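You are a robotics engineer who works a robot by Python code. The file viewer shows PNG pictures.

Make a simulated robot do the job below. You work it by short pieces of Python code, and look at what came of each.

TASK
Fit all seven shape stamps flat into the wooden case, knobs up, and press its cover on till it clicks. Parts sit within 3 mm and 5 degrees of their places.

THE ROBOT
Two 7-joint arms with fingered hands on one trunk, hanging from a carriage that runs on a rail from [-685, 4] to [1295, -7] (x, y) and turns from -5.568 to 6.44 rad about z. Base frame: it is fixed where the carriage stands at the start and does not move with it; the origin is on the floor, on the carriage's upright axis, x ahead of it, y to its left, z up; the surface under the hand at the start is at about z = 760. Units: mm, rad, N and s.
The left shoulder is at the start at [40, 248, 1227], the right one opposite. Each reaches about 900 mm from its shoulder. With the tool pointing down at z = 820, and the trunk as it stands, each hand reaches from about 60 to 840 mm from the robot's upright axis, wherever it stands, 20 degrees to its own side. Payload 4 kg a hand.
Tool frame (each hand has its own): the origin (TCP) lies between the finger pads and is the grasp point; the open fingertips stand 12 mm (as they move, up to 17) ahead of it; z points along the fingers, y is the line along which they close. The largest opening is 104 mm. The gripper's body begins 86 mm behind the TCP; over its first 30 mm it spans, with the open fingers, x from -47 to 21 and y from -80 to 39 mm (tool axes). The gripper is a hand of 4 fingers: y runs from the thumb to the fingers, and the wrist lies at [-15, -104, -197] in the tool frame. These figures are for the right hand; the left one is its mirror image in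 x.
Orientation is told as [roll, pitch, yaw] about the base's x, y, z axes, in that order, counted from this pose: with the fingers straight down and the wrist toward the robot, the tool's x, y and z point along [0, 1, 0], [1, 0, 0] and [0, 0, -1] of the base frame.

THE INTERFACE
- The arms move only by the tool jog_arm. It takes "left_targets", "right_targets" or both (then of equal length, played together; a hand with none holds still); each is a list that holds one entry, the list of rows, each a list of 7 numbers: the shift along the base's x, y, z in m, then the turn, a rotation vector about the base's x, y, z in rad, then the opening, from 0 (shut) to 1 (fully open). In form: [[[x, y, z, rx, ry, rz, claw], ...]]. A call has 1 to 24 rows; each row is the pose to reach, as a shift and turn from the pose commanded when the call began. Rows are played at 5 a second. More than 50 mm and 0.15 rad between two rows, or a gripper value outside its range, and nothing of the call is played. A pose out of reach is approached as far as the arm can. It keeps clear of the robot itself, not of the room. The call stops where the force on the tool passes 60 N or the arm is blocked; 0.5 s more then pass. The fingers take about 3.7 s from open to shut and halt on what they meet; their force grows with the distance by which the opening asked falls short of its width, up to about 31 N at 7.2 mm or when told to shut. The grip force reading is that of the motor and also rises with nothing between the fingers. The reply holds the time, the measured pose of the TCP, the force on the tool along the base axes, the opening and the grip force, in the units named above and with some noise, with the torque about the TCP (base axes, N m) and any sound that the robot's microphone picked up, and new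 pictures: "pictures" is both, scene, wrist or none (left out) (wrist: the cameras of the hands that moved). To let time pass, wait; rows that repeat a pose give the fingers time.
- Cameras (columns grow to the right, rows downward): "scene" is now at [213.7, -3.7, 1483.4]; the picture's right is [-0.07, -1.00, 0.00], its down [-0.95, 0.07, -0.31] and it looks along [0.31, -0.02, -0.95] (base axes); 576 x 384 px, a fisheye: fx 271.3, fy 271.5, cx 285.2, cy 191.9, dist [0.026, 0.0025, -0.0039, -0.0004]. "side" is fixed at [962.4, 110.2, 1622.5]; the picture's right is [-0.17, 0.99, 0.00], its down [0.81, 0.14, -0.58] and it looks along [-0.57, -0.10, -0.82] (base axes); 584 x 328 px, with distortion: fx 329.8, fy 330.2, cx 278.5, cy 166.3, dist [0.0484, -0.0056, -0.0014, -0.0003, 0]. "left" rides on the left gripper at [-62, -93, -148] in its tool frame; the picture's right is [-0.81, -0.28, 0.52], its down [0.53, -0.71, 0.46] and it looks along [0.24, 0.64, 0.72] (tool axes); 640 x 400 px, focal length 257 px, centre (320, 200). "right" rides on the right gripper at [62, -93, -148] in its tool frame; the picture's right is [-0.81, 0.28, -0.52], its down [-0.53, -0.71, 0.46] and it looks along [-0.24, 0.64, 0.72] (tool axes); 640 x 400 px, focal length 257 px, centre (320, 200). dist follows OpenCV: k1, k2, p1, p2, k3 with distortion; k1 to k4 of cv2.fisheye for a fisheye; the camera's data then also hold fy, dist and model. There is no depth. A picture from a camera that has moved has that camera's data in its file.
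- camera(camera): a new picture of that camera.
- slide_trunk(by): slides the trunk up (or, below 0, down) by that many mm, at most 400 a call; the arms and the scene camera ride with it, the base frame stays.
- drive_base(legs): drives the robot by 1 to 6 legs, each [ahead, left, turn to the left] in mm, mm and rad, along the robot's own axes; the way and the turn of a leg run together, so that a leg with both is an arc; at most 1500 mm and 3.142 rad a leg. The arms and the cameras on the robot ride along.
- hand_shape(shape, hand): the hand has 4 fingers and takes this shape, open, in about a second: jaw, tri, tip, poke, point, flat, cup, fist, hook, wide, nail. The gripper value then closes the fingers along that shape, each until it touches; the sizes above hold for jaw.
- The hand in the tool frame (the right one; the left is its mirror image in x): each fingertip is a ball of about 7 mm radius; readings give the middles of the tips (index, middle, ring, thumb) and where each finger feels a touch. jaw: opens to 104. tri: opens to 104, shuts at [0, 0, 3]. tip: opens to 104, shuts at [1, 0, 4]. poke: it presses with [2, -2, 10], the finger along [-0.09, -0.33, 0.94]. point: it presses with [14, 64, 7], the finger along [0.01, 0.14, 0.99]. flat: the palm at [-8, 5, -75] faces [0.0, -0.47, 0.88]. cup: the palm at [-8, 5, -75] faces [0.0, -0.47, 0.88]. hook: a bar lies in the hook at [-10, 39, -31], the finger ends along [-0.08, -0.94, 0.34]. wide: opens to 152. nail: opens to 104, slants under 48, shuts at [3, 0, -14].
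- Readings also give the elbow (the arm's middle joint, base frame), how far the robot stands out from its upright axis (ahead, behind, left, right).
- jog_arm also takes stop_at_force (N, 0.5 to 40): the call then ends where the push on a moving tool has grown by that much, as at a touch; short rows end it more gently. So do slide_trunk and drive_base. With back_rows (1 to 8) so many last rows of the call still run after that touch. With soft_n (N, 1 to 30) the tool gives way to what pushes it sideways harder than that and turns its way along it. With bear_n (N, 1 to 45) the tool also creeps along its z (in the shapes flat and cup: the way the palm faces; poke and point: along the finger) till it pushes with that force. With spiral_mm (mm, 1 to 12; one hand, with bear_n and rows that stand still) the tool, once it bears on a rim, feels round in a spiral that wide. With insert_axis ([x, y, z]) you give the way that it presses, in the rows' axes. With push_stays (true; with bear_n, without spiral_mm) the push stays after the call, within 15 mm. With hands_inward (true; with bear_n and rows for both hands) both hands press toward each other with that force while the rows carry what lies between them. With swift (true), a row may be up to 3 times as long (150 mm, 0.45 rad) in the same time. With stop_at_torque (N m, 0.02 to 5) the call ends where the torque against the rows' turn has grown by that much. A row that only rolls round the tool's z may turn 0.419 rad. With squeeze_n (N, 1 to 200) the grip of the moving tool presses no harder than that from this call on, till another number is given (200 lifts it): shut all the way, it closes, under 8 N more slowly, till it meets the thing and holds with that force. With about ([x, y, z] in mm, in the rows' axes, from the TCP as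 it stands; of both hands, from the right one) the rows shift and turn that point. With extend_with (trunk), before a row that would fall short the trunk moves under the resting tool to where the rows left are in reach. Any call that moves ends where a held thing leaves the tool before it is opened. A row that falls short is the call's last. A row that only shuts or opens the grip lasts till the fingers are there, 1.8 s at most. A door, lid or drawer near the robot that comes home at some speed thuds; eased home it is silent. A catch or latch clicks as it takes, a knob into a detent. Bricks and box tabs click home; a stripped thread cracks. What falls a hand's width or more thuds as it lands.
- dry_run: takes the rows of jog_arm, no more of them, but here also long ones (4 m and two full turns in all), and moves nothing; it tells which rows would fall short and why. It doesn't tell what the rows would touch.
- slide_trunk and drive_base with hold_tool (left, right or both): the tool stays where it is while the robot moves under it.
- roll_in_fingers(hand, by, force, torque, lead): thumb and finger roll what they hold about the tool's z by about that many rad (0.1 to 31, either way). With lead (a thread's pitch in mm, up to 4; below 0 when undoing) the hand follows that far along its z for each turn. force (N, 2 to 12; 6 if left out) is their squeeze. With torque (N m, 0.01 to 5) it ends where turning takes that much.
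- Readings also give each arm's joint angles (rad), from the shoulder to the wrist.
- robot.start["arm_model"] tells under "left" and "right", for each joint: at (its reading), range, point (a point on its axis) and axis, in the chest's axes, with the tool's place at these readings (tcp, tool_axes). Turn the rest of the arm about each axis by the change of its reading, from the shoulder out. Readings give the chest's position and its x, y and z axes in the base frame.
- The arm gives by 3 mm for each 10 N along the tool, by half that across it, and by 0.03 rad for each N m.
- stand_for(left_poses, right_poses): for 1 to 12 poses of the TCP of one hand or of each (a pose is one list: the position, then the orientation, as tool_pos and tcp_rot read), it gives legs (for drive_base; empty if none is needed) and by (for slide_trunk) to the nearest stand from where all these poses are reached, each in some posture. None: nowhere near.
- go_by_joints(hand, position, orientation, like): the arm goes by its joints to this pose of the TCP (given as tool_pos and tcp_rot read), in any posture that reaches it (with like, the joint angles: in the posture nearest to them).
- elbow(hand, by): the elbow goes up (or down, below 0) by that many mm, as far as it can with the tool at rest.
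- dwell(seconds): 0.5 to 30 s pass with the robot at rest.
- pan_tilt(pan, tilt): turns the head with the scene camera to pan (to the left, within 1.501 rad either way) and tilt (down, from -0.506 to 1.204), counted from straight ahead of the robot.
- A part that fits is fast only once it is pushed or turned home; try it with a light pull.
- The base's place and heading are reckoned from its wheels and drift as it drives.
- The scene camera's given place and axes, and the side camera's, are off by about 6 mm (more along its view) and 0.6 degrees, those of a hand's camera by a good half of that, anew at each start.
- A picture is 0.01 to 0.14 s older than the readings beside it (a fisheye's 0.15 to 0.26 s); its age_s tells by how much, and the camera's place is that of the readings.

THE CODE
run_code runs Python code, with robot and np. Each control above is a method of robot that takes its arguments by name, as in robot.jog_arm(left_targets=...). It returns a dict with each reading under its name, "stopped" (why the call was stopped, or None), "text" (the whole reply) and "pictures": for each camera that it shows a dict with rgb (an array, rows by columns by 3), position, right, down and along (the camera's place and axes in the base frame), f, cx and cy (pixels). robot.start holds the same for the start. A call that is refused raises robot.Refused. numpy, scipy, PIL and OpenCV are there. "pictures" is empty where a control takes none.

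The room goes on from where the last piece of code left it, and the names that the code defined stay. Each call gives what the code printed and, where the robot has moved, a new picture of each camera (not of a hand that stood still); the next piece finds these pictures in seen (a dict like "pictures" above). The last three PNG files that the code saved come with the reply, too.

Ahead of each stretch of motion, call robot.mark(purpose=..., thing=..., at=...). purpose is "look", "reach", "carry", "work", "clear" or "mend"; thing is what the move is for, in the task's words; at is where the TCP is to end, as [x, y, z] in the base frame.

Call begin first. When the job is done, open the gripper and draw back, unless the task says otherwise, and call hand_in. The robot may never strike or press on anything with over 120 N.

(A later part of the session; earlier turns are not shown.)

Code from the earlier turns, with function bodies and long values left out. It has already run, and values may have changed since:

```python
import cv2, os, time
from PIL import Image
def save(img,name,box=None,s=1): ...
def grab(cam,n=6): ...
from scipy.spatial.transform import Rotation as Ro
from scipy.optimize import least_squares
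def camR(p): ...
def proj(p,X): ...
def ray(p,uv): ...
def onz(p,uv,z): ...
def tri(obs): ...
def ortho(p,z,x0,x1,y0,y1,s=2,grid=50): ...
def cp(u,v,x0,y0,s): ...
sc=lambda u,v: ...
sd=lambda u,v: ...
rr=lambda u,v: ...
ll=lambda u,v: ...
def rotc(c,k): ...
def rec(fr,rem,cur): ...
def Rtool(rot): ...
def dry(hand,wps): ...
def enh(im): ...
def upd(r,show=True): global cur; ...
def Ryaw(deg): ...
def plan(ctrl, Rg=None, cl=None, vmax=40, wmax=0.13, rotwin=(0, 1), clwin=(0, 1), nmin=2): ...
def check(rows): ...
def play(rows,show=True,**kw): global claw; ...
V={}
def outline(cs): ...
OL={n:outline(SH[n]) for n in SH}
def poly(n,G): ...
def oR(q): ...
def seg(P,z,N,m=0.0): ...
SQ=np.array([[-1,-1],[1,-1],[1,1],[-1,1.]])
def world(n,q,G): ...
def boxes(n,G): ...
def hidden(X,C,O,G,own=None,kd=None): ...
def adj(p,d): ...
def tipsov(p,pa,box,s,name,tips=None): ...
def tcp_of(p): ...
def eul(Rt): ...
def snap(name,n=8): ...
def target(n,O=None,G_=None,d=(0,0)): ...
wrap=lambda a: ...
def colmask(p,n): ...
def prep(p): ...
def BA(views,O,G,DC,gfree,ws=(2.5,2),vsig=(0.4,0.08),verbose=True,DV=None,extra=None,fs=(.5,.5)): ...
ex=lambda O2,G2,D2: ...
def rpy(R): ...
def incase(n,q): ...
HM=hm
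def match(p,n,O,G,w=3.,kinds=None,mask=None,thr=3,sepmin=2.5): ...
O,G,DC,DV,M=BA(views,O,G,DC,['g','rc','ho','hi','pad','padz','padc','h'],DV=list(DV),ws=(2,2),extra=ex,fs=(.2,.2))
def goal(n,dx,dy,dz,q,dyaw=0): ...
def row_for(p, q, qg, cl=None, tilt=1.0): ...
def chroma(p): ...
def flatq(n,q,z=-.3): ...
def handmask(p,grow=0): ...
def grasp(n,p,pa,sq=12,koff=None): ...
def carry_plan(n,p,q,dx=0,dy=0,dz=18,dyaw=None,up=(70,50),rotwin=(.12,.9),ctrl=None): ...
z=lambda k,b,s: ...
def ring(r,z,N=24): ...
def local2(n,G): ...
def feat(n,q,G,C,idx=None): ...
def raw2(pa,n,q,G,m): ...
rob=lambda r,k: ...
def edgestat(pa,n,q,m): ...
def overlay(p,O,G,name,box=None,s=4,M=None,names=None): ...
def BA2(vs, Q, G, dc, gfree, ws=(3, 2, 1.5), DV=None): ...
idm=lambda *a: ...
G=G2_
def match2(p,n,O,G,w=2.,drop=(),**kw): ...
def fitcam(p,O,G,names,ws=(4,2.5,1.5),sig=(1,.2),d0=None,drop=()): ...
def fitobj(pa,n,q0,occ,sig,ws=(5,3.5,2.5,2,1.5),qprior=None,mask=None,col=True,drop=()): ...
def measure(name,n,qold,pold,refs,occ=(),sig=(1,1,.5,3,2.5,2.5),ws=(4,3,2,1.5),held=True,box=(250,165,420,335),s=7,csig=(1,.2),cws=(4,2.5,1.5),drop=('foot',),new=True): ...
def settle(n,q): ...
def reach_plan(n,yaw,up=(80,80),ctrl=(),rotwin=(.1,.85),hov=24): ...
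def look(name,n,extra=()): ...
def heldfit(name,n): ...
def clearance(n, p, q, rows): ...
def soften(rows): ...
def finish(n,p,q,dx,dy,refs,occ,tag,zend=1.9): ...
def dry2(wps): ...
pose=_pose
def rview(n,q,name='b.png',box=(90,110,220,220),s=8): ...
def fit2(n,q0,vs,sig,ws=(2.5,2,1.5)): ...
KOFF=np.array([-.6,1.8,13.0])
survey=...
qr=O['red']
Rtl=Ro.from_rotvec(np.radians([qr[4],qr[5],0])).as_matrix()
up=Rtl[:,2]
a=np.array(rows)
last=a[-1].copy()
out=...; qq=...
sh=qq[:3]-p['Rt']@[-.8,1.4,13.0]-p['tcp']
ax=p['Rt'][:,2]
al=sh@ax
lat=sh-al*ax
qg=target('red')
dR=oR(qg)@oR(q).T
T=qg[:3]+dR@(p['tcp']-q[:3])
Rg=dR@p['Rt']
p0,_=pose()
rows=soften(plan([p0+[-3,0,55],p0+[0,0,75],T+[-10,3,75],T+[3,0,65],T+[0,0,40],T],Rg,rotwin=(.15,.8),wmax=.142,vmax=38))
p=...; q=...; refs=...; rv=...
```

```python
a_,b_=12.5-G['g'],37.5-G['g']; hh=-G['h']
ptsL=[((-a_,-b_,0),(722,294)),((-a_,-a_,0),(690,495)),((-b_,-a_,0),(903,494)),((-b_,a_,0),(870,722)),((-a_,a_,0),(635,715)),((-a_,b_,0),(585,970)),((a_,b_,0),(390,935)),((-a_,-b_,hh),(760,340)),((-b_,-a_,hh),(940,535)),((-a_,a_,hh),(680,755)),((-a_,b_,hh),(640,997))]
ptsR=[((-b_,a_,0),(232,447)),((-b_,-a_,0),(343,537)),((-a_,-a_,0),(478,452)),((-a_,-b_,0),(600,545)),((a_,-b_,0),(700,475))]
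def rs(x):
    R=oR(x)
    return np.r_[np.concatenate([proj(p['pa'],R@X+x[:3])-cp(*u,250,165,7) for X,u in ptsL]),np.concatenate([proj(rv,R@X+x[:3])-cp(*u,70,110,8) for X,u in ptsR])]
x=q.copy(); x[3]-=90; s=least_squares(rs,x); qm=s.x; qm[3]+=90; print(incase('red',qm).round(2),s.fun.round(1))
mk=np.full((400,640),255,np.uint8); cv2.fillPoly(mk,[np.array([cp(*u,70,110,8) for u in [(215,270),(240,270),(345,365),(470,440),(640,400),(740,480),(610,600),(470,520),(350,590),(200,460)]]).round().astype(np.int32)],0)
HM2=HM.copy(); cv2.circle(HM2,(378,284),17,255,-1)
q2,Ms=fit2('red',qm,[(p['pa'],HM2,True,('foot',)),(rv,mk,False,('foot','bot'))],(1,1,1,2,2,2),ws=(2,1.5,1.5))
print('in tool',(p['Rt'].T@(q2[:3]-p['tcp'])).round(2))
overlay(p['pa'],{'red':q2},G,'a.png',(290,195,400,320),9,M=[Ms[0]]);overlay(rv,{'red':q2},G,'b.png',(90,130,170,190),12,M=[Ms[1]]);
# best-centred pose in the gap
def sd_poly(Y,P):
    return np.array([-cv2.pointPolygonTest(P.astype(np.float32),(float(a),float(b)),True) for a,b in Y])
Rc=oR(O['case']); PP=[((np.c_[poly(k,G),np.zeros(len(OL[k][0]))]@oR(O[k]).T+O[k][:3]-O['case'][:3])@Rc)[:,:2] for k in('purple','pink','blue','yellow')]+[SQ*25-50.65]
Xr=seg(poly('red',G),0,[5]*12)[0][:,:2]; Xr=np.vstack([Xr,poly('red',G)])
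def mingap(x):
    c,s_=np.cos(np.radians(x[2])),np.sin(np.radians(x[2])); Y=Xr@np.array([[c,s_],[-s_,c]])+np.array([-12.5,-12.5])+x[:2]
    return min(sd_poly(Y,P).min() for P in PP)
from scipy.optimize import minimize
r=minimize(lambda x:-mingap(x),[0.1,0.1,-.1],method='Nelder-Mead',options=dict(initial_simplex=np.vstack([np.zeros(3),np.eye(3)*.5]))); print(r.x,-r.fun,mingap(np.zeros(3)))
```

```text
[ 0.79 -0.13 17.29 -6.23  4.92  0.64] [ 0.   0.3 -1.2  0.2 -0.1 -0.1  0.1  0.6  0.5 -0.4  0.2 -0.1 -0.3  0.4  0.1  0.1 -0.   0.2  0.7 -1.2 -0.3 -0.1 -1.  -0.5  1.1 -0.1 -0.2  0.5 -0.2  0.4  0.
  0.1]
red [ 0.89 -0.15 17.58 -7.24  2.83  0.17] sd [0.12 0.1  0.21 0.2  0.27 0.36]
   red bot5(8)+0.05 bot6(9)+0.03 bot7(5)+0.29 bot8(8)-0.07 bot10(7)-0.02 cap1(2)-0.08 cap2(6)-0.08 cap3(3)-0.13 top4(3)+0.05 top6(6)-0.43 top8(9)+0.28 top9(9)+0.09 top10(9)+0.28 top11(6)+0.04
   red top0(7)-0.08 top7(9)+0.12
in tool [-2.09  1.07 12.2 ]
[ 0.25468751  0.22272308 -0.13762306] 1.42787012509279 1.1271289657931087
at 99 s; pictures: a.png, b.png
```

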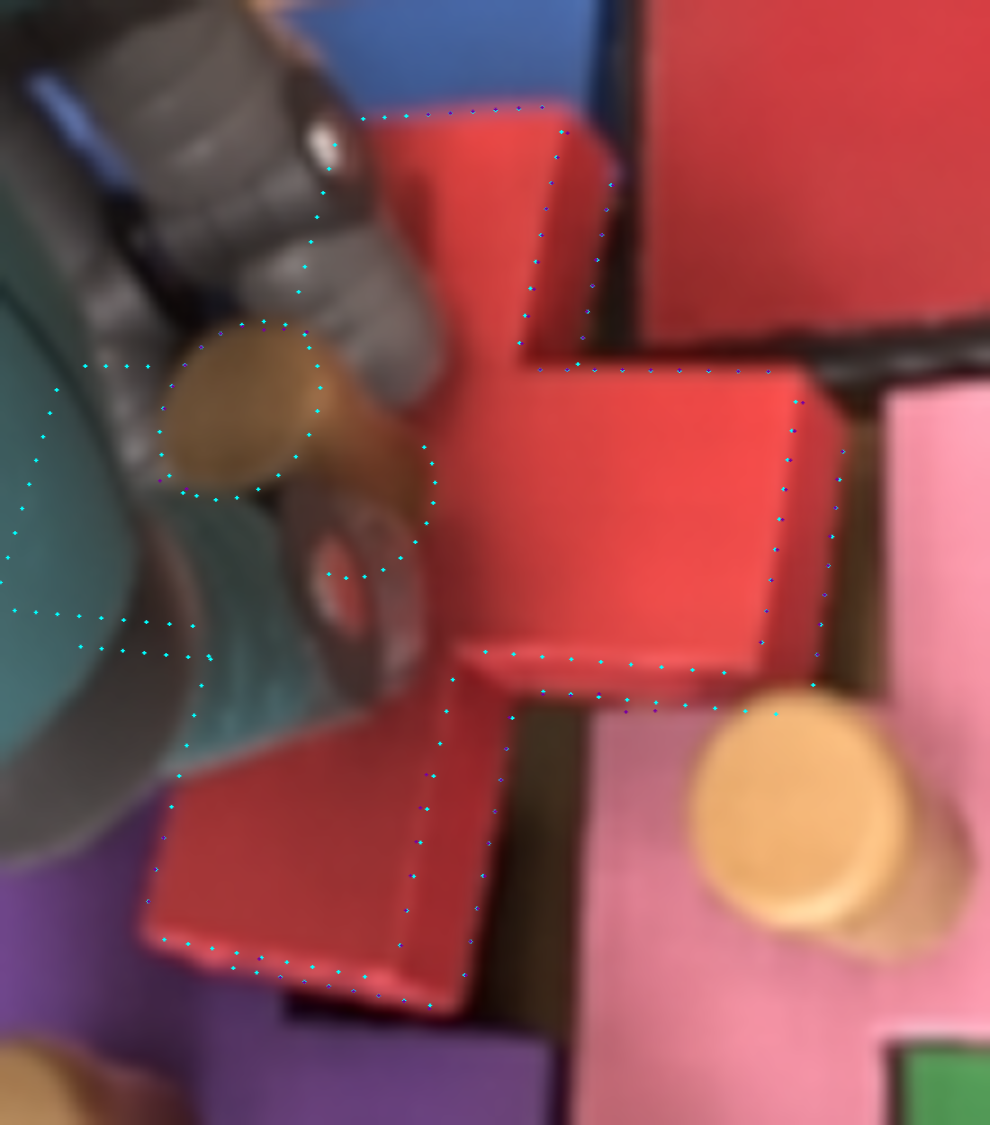

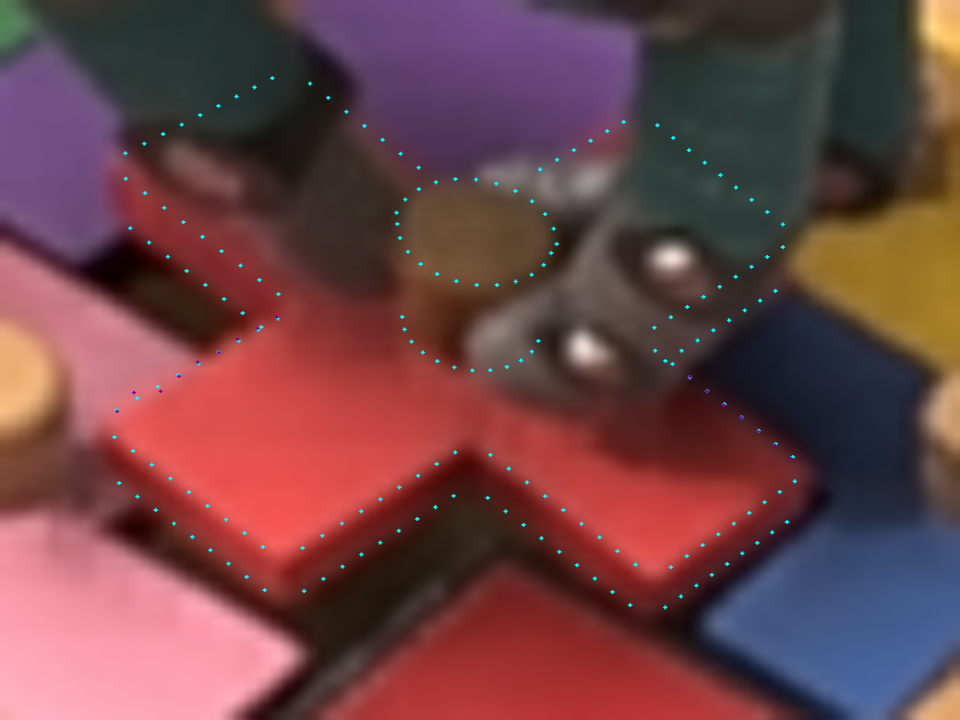

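```python
q=q2
r1=row_for(p,q,goal('red',.25,.2,15,q,dyaw=-.1),tilt=.9)
rows=[[x*.55 for x in r1[:6]]+[0.],r1,row_for(p,q,goal('red',.25,.2,13.7,q,dyaw=-.1),tilt=.9)]
play(rows,stop_at_force=3.5)
p,q=measure('r3','red',q,p,refs,csig=(2,.3),sig=(.8,.8,.4,3,2,2),ws=(3,2.5,2,1.5),drop=('foot','bot7'))
rv=rview('red',q,box=(80,120,180,200),s=10)
```

```text
time_s: 99.8
left_tool_pos: [432.4, 89.1, 814.7]
left_tcp_rot: [-0.002, -0.041, -1.006]
left_wrist_force: [0.1, -0.9, -0.4]
left_wrist_torque: [-0.01, 0.0, -0.01]
left_opening: 5.3
left_gripper_force: 11.8
left_shape: tri
left_fingertips: [[-7.8, 10.8, 4.2], [8.7, 6.2, 3.5], [25.3, -4.2, -65.9], [0.3, -9.8, 2.9]]
left_touch: [[-5.6, 7.9, 4.0], [4.5, 3.8, 4.9], -, [-0.6, -6.0, 2.8]]
left_joint angles: [0.867, 0.489, -1.045, 1.265, 1.26, -0.885, -0.496]
left_elbow: [90.1, 379.4, 1045.3]
left joints allow a turn about the tool's z of: [0.873, -2.793]
robot x, y, heading: [-190.0, 4.8, 0.007]
stands out: [677.0, 94.0, 460.0, 324.0]
chest position: [-190.7, 0.0, 1228.2]
r3 tcp [433.84  88.75 815.95] rot [ -0.13  -2.51 -57.61]
cam [ 0.75 -0.71  0.59 -0.09  0.02 -0.06] [('case', 118, 0.15), ('green', 56, 0.25), ('orange', 46, 0.14), ('purple', 50, 0.25), ('pink', 73, 0.42), ('blue', 48, 0.37)]
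predicted [-0.47  0.23 14.39  0.14  0.36  0.06]
red [432.67  85.85 803.19  92.66  -0.15   0.41] sd [0.15 0.12 0.24 0.22 0.27 0.38]
   red bot5(9)-0.02 bot6(9)-0.30 bot8(9)+0.05 bot10(8)+0.06 cap1(2)-0.43 cap2(6)+0.05 cap3(4)-0.09 top4(3)+0.08 top6(7)+0.89 top8(9)+0.40 top9(9)+0.14 top10(9)+0.34 top11(5)-0.08
in tool [-1.71  0.86 12.2 ] IN CASE [-0.27  0.61 14.38  3.08 -0.15  0.41]
at 100 s; pictures: scene, left, side, a.png, b.png
```

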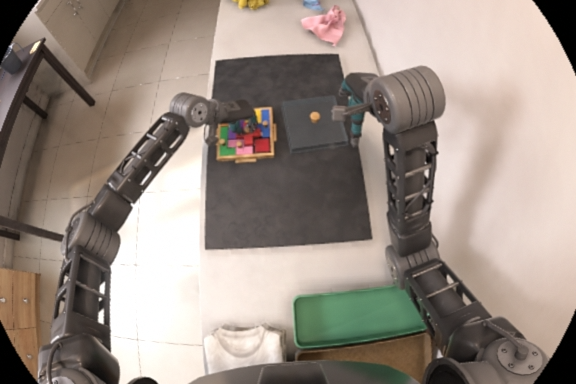

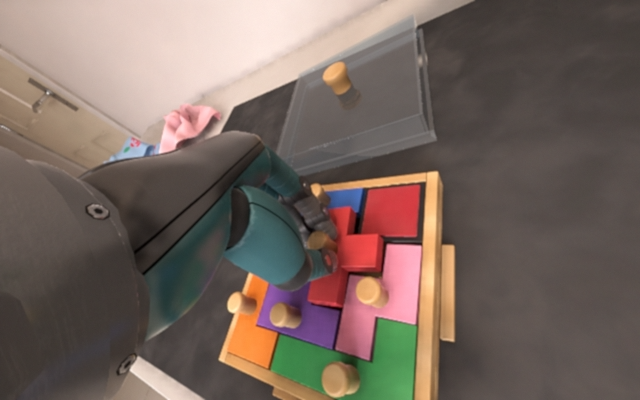

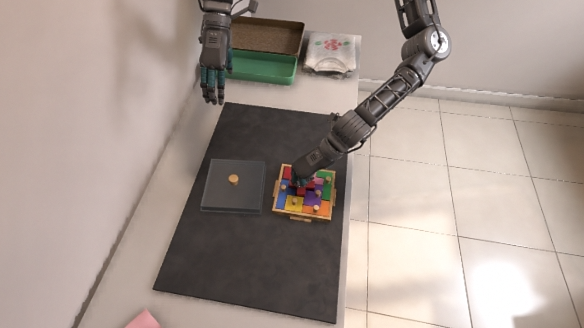

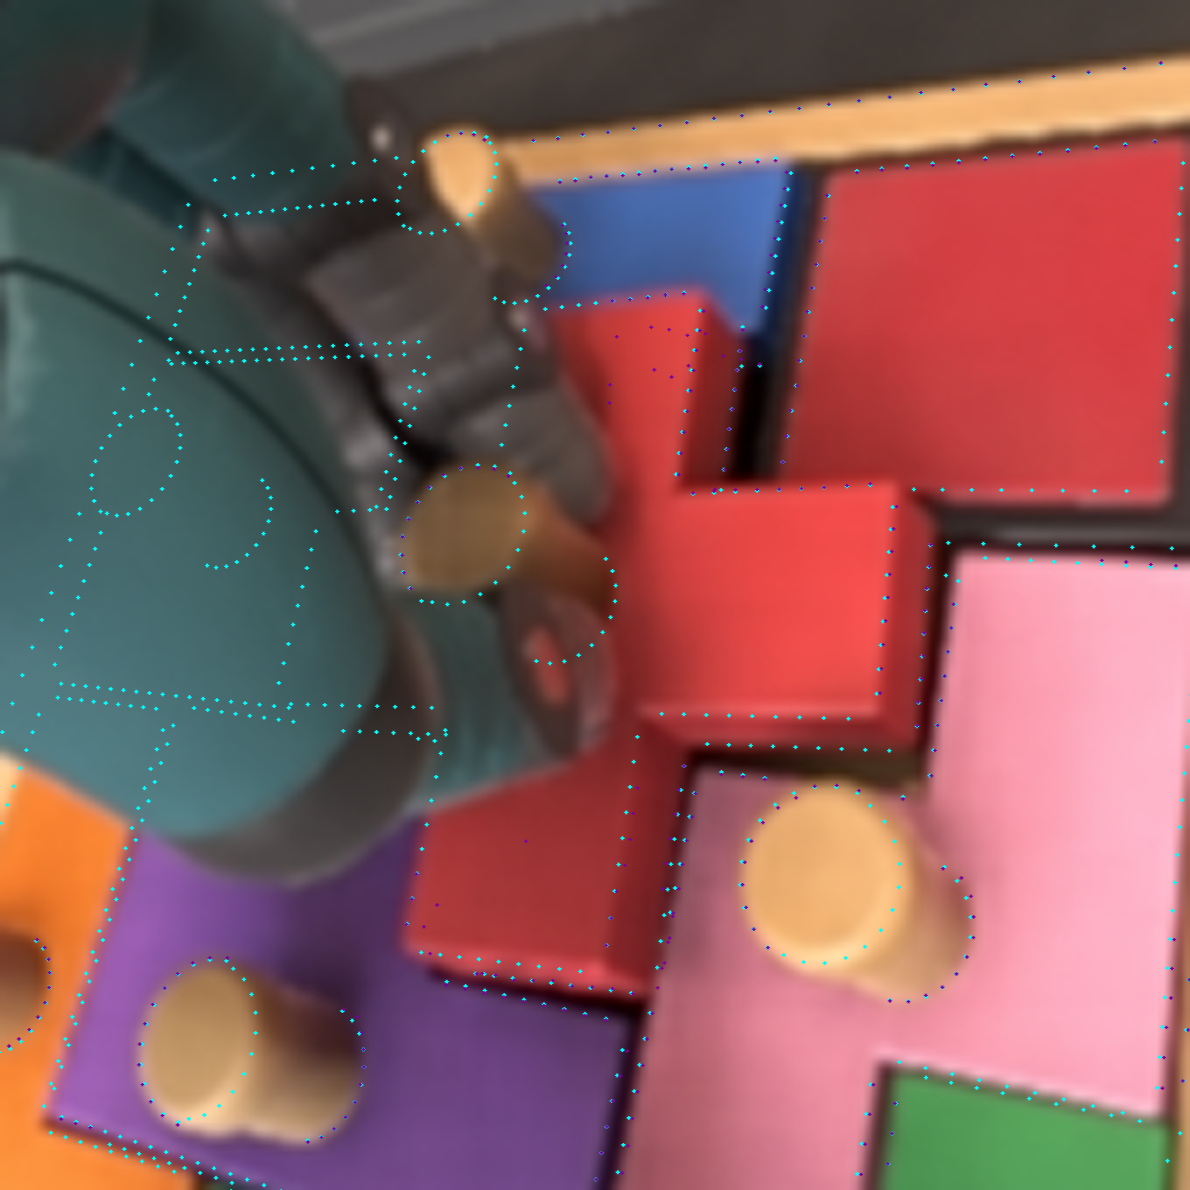

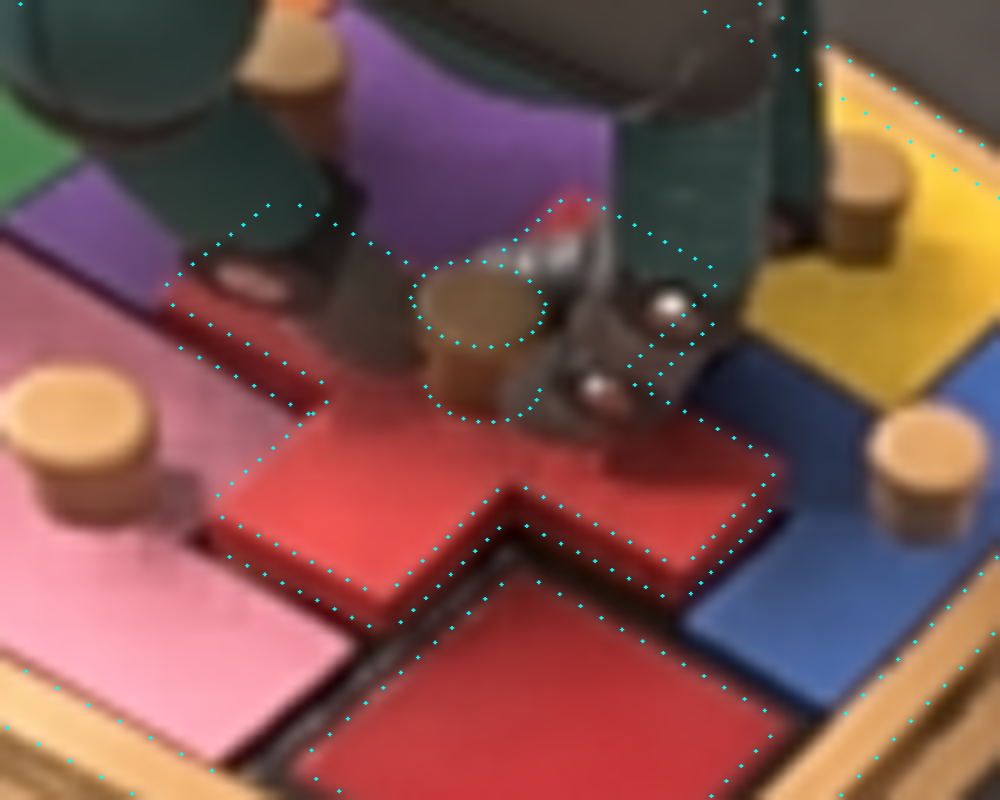

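```python
rows=[row_for(p,q,goal('red',.25,.25,z,q,dyaw=-.2),tilt=0) for z in (13.4,11.3,9,7)]
play(rows,stop_at_force=3.5)
p,q=measure('r3b','red',q,p,refs,occ=refs,csig=(2,.3),sig=(.8,.8,.4,3,2,2),ws=(3,2.5,2,1.5),drop=('foot','bot'))
rv=rview('red',q,box=(80,120,180,200),s=10)
```

```text
time_s: 100.9
left_tool_pos: [434.3, 89.1, 809.0]
left_tcp_rot: [-0.005, -0.046, -1.064]
left_wrist_force: [0.2, -0.5, 0.2]
left_wrist_torque: [-0.02, -0.02, -0.02]
left_opening: 5.3
left_gripper_force: 11.7
left_shape: tri
left_fingertips: [[-7.8, 10.8, 4.2], [8.7, 6.2, 3.5], [25.3, -4.2, -65.9], [0.3, -9.8, 2.9]]
left_touch: [[-6.7, 8.7, 3.6], [4.7, 4.3, 5.7], -, [-1.5, -6.0, 2.3]]
left_joint angles: [0.869, 0.466, -1.037, 1.21, 1.321, -0.899, -0.614]
left_elbow: [89.5, 371.6, 1046.5]
left joints allow a turn about the tool's z of: [0.873, -2.793]
robot x, y, heading: [-190.0, 4.8, 0.007]
stands out: [678.0, 94.0, 453.0, 324.0]
chest position: [-190.8, 0.1, 1228.2]
r3b tcp [435.72  88.37 809.09] rot [ -0.26  -2.73 -60.82]
cam [ 1.04 -0.14  0.03 -0.04  0.08 -0.02] [('case', 111, 0.24), ('green', 48, 0.31), ('orange', 50, 0.1), ('purple', 47, 0.26), ('pink', 66, 0.45), ('blue', 44, 0.54)]
predicted [ 0.83  0.78  7.45 -0.23 -0.39  0.45]
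red [433.81  86.07 796.28  89.89  -0.3    0.16] sd [0.32 0.19 0.33 0.54 0.29 0.92]
   red cap1(2)-0.37 cap2(6)+0.00 cap3(3)-0.08 top4(3)+0.12 top6(7)+0.29 top8(9)+0.29 top9(9)+0.15 top10(8)+0.52 top11(5)-0.04
in tool [-1.65  0.82 12.19] IN CASE [ 0.86  0.84  7.46  0.3  -0.3   0.16]
at 101 s; pictures: scene, left, side, a.png, b.png
```

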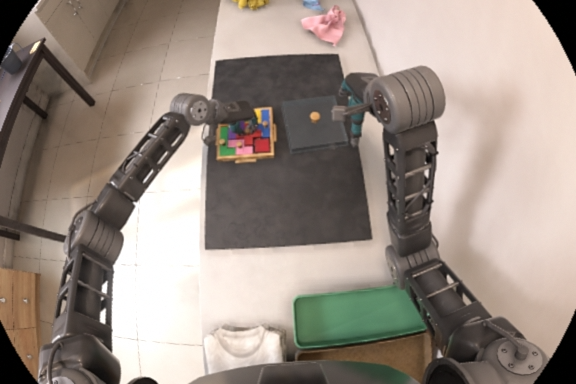

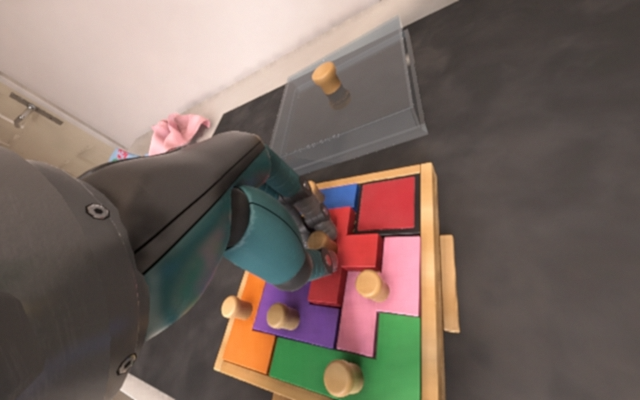

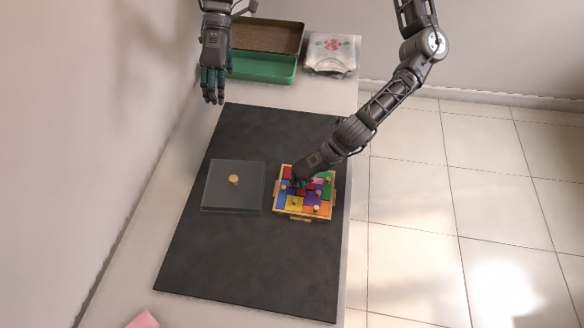

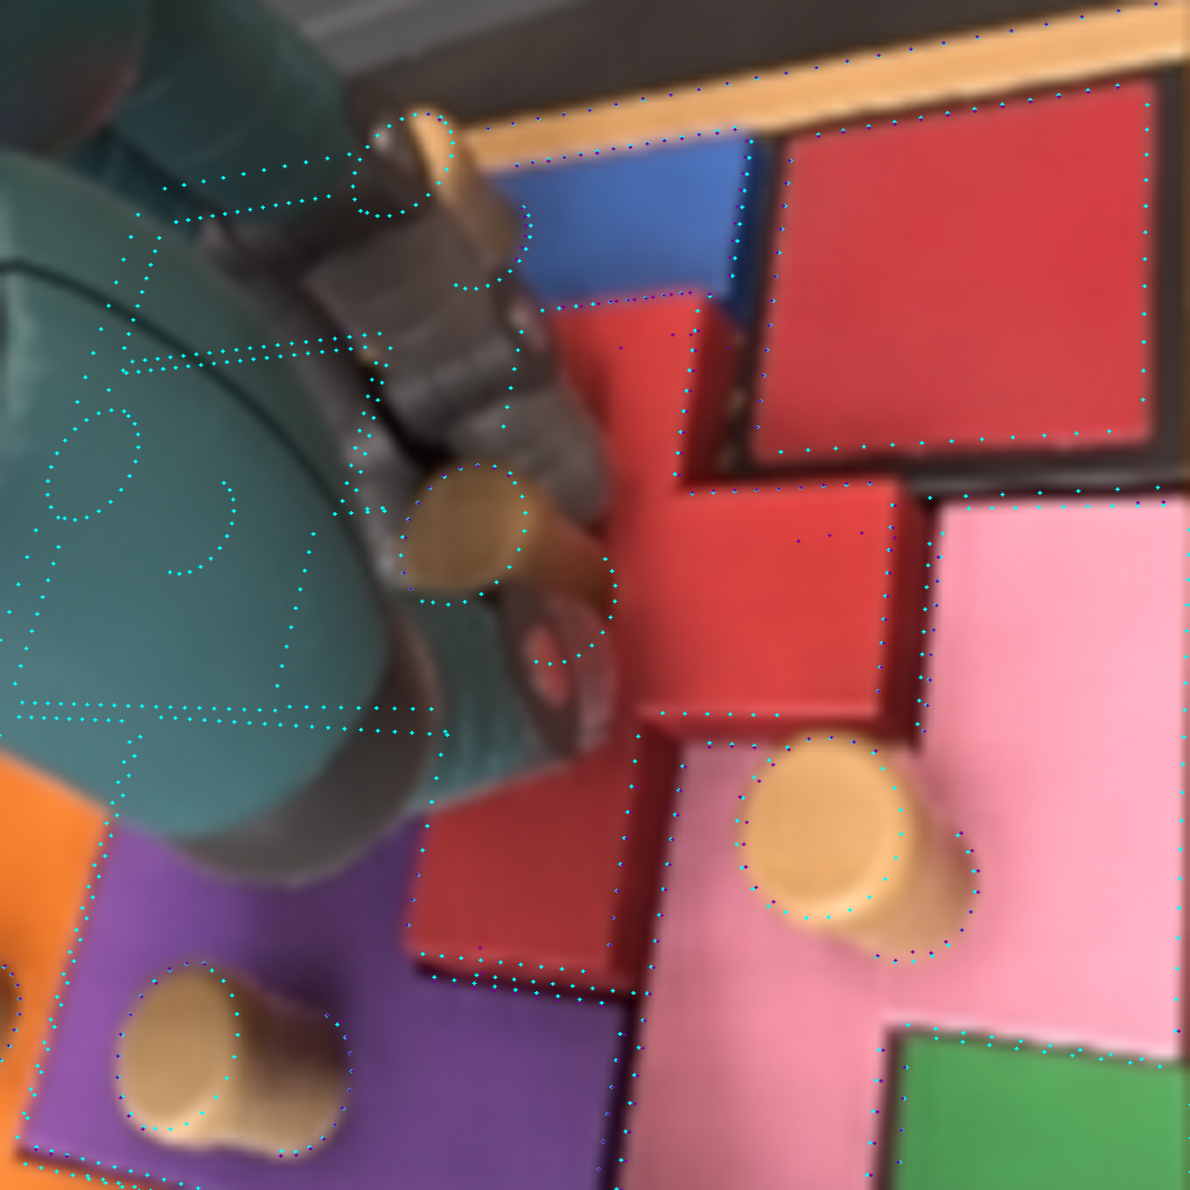

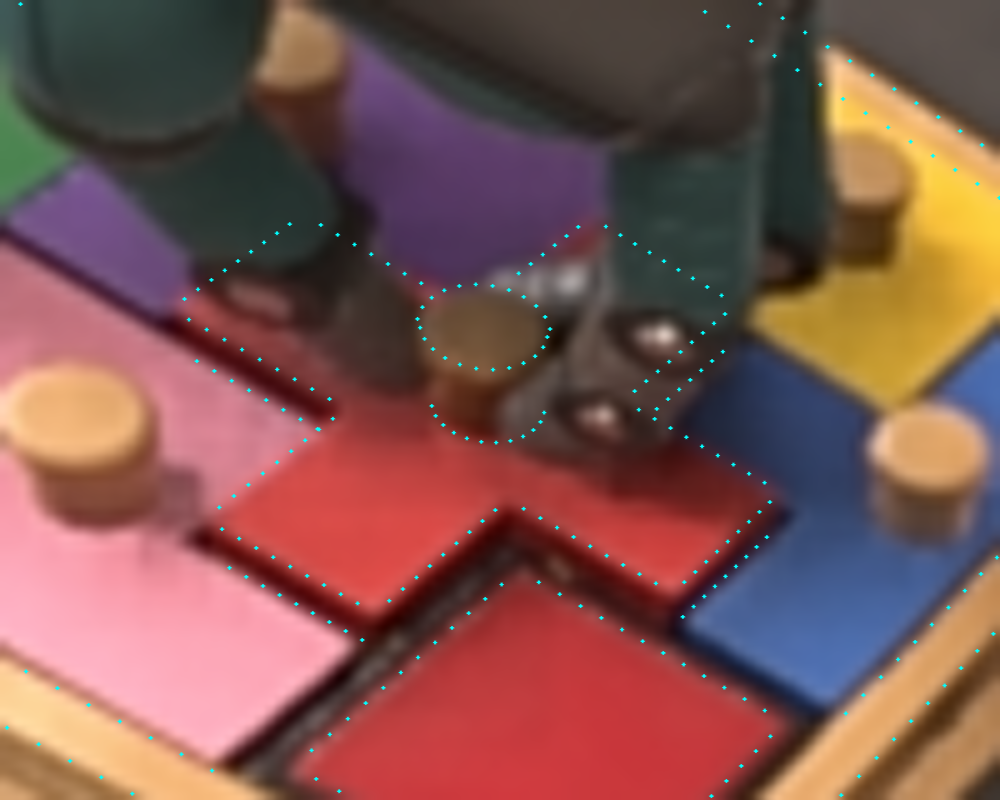

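```python
p,q=finish('red',p,q,.2,.2,refs,refs,'r',zend=2.1)
rv=rview('red',q,box=(80,120,180,200),s=10)
```

```text
time_s: 102.0
left_tool_pos: [432.9, 87.5, 803.2]
left_tcp_rot: [-0.006, -0.046, -1.072]
left_wrist_force: [-0.2, -0.2, 0.2]
left_wrist_torque: [-0.04, -0.02, -0.01]
left_opening: 5.3
left_gripper_force: 11.9
left_shape: tri
left_fingertips: [[-7.8, 10.8, 4.2], [8.1, 4.6, 2.5], [25.3, -4.2, -65.9], [0.3, -9.8, 2.9]]
left_touch: [[-6.5, 8.3, 4.4], [5.3, 3.9, 6.0], -, [-0.3, -5.7, 2.0]]
left_joint angles: [0.864, 0.459, -1.037, 1.197, 1.326, -0.894, -0.634]
left_elbow: [90.8, 370.0, 1040.4]
left joints allow a turn about the tool's z of: [0.873, -2.793]
robot x, y, heading: [-190.0, 4.8, 0.007]
stands out: [677.0, 94.0, 451.0, 324.0]
chest position: [-190.7, 0.1, 1228.2]
r4 tcp [434.45  86.47 802.87] rot [ -0.16  -2.76 -61.47]
cam [ 0.38  0.2  -0.68  0.02  0.04 -0.2 ] [('case', 117, 0.23), ('green', 50, 0.29), ('orange', 49, 0.12), ('purple', 55, 0.27), ('pink', 76, 0.51), ('blue', 39, 0.4)]
predicted [-0.18 -0.52  2.   -0.23 -0.43  0.09]
red [432.84  84.34 790.83  88.87  -2.14   0.07] sd [0.35 0.2  0.44 0.62 0.67 1.02]
   red bot5(5)-0.13 cap1(2)-0.18 cap2(5)+0.03 cap3(3)-0.05 top4(3)+0.12 top8(9)+1.05 top9(9)+0.01 top10(9)+0.35
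in tool [-1.77  1.2  12.19] IN CASE [-0.1  -0.9   2.02 -0.72 -2.14  0.07]
opened 33.2 [-0.3, -2.0, 3.0]
r5 tcp [434.07  87.75 804.97] rot [ -0.33  -2.7  -61.39]
cam [ 0.8  -1.24  1.93 -0.13 -0.09 -0.1 ] [('case', 111, 0.28), ('green', 47, 0.28), ('orange', 51, 0.18), ('purple', 46, 0.27), ('pink', 48, 0.94), ('blue', 38, 0.71)]
predicted [-0.1  -0.9   2.08 -0.72  0.    0.  ]
red [432.24  84.48 791.54  89.26  -0.     0.01] sd [0.35 0.2  0.49 0.25 0.1  0.1 ]
   red bot5(7)+0.35 cap3(3)+0.14 foot0(6)+0.05 foot1(4)+0.37 foot3(1)-0.15 top4(1)+0.13 top6(1)-0.23 top7(1)-0.02 top8(1)+0.81 top9(9)+0.05 top10(9)+0.26
in tool [-2.65 -0.27 12.26] IN CASE [-0.7  -0.77  2.72 -0.33 -0.    0.01]
at 104 s; pictures: scene, left, side, a.png, b.png
```

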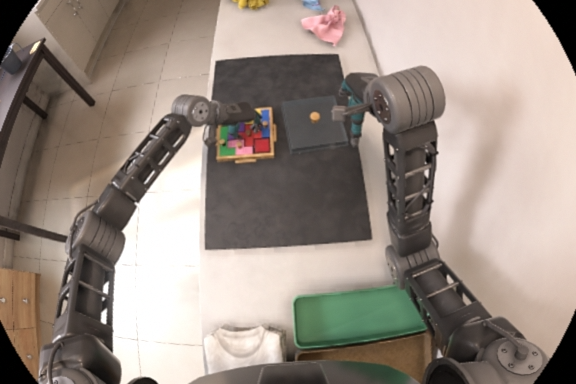

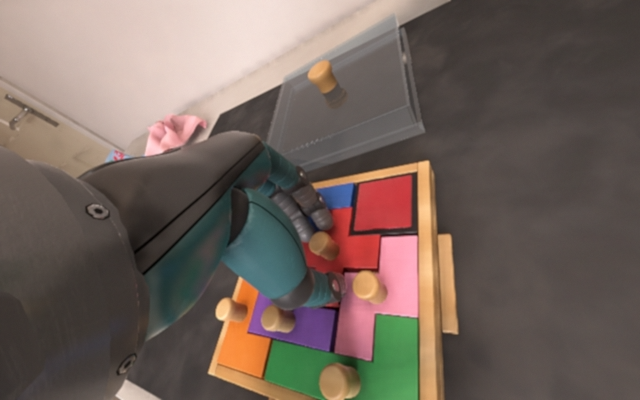

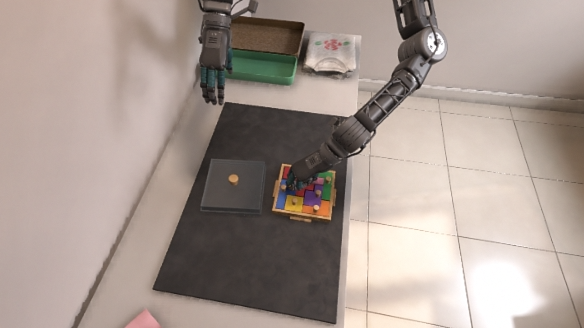

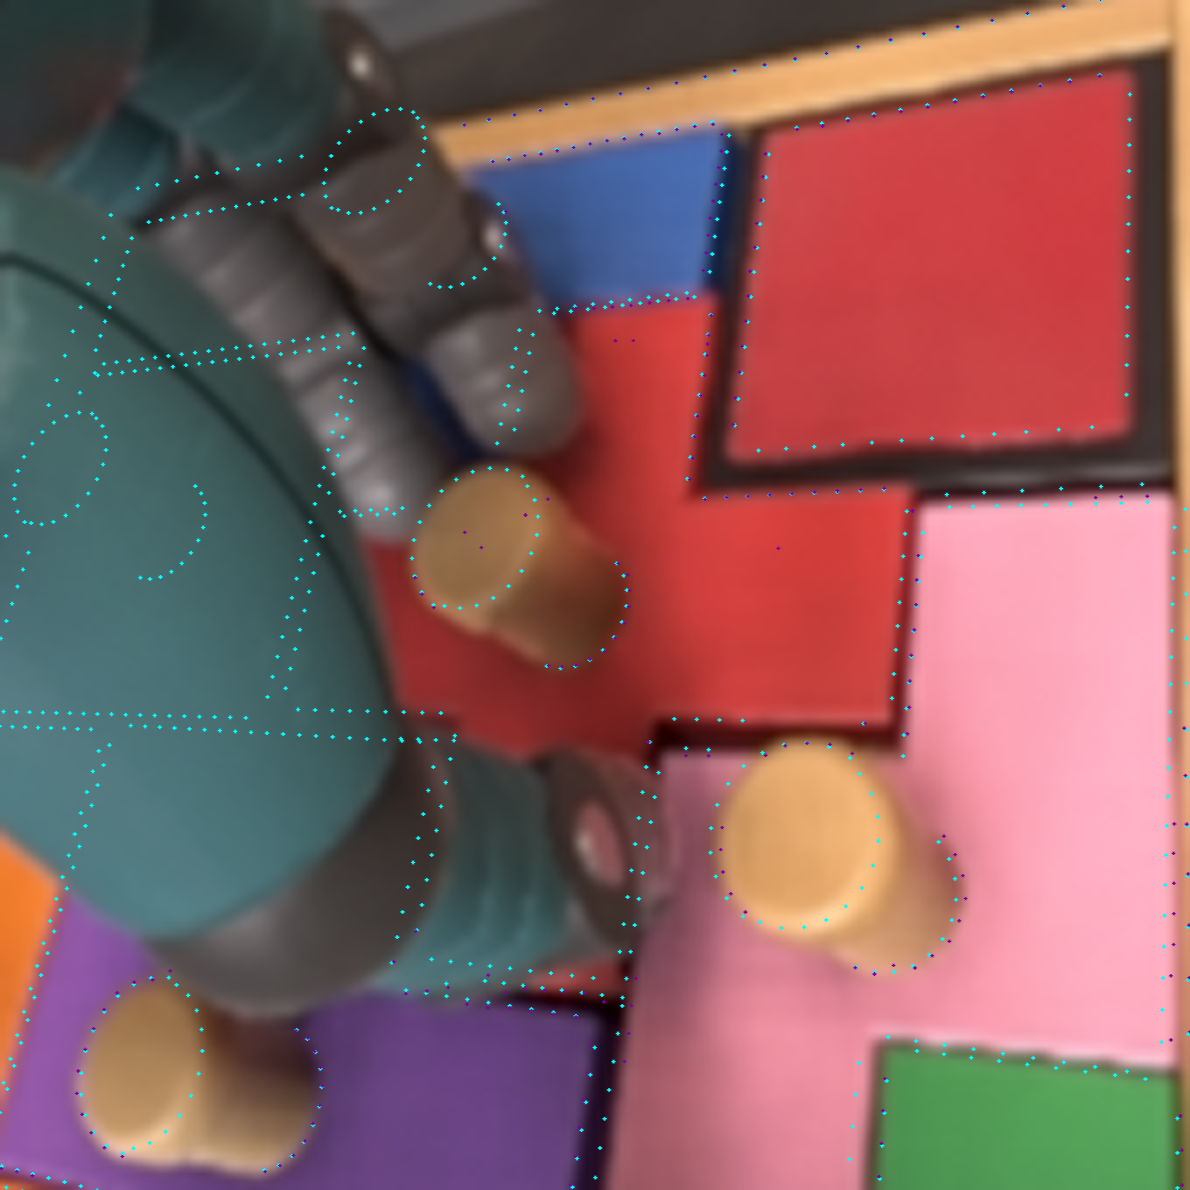

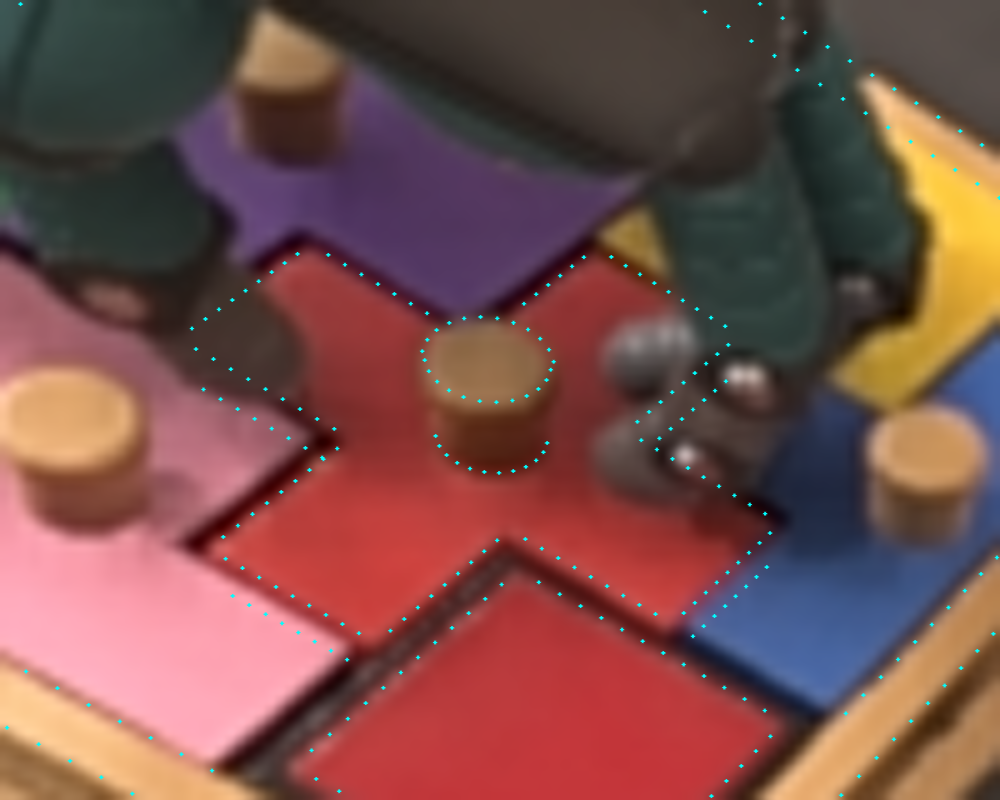

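```python
def boost(p,box,s,lo=45,hi=125):
    im=cv2.resize(p['f32'][box[1]:box[3],box[0]:box[2]],None,fx=s,fy=s,interpolation=cv2.INTER_CUBIC); return np.clip((im-lo)/(hi-lo)*255,0,255).astype(np.uint8)
Image.fromarray(boost(V['y3'],(330,0,630,200),5)).save('a.png')
Image.fromarray(boost(V['b3'],(290,10,540,225),5)).save('b.png')
Image.fromarray(boost(V['k0'],(130,270,330,400),7,30,110)).save('c.png')
```

```text
at 104 s; pictures: a.png, b.png, c.png
```

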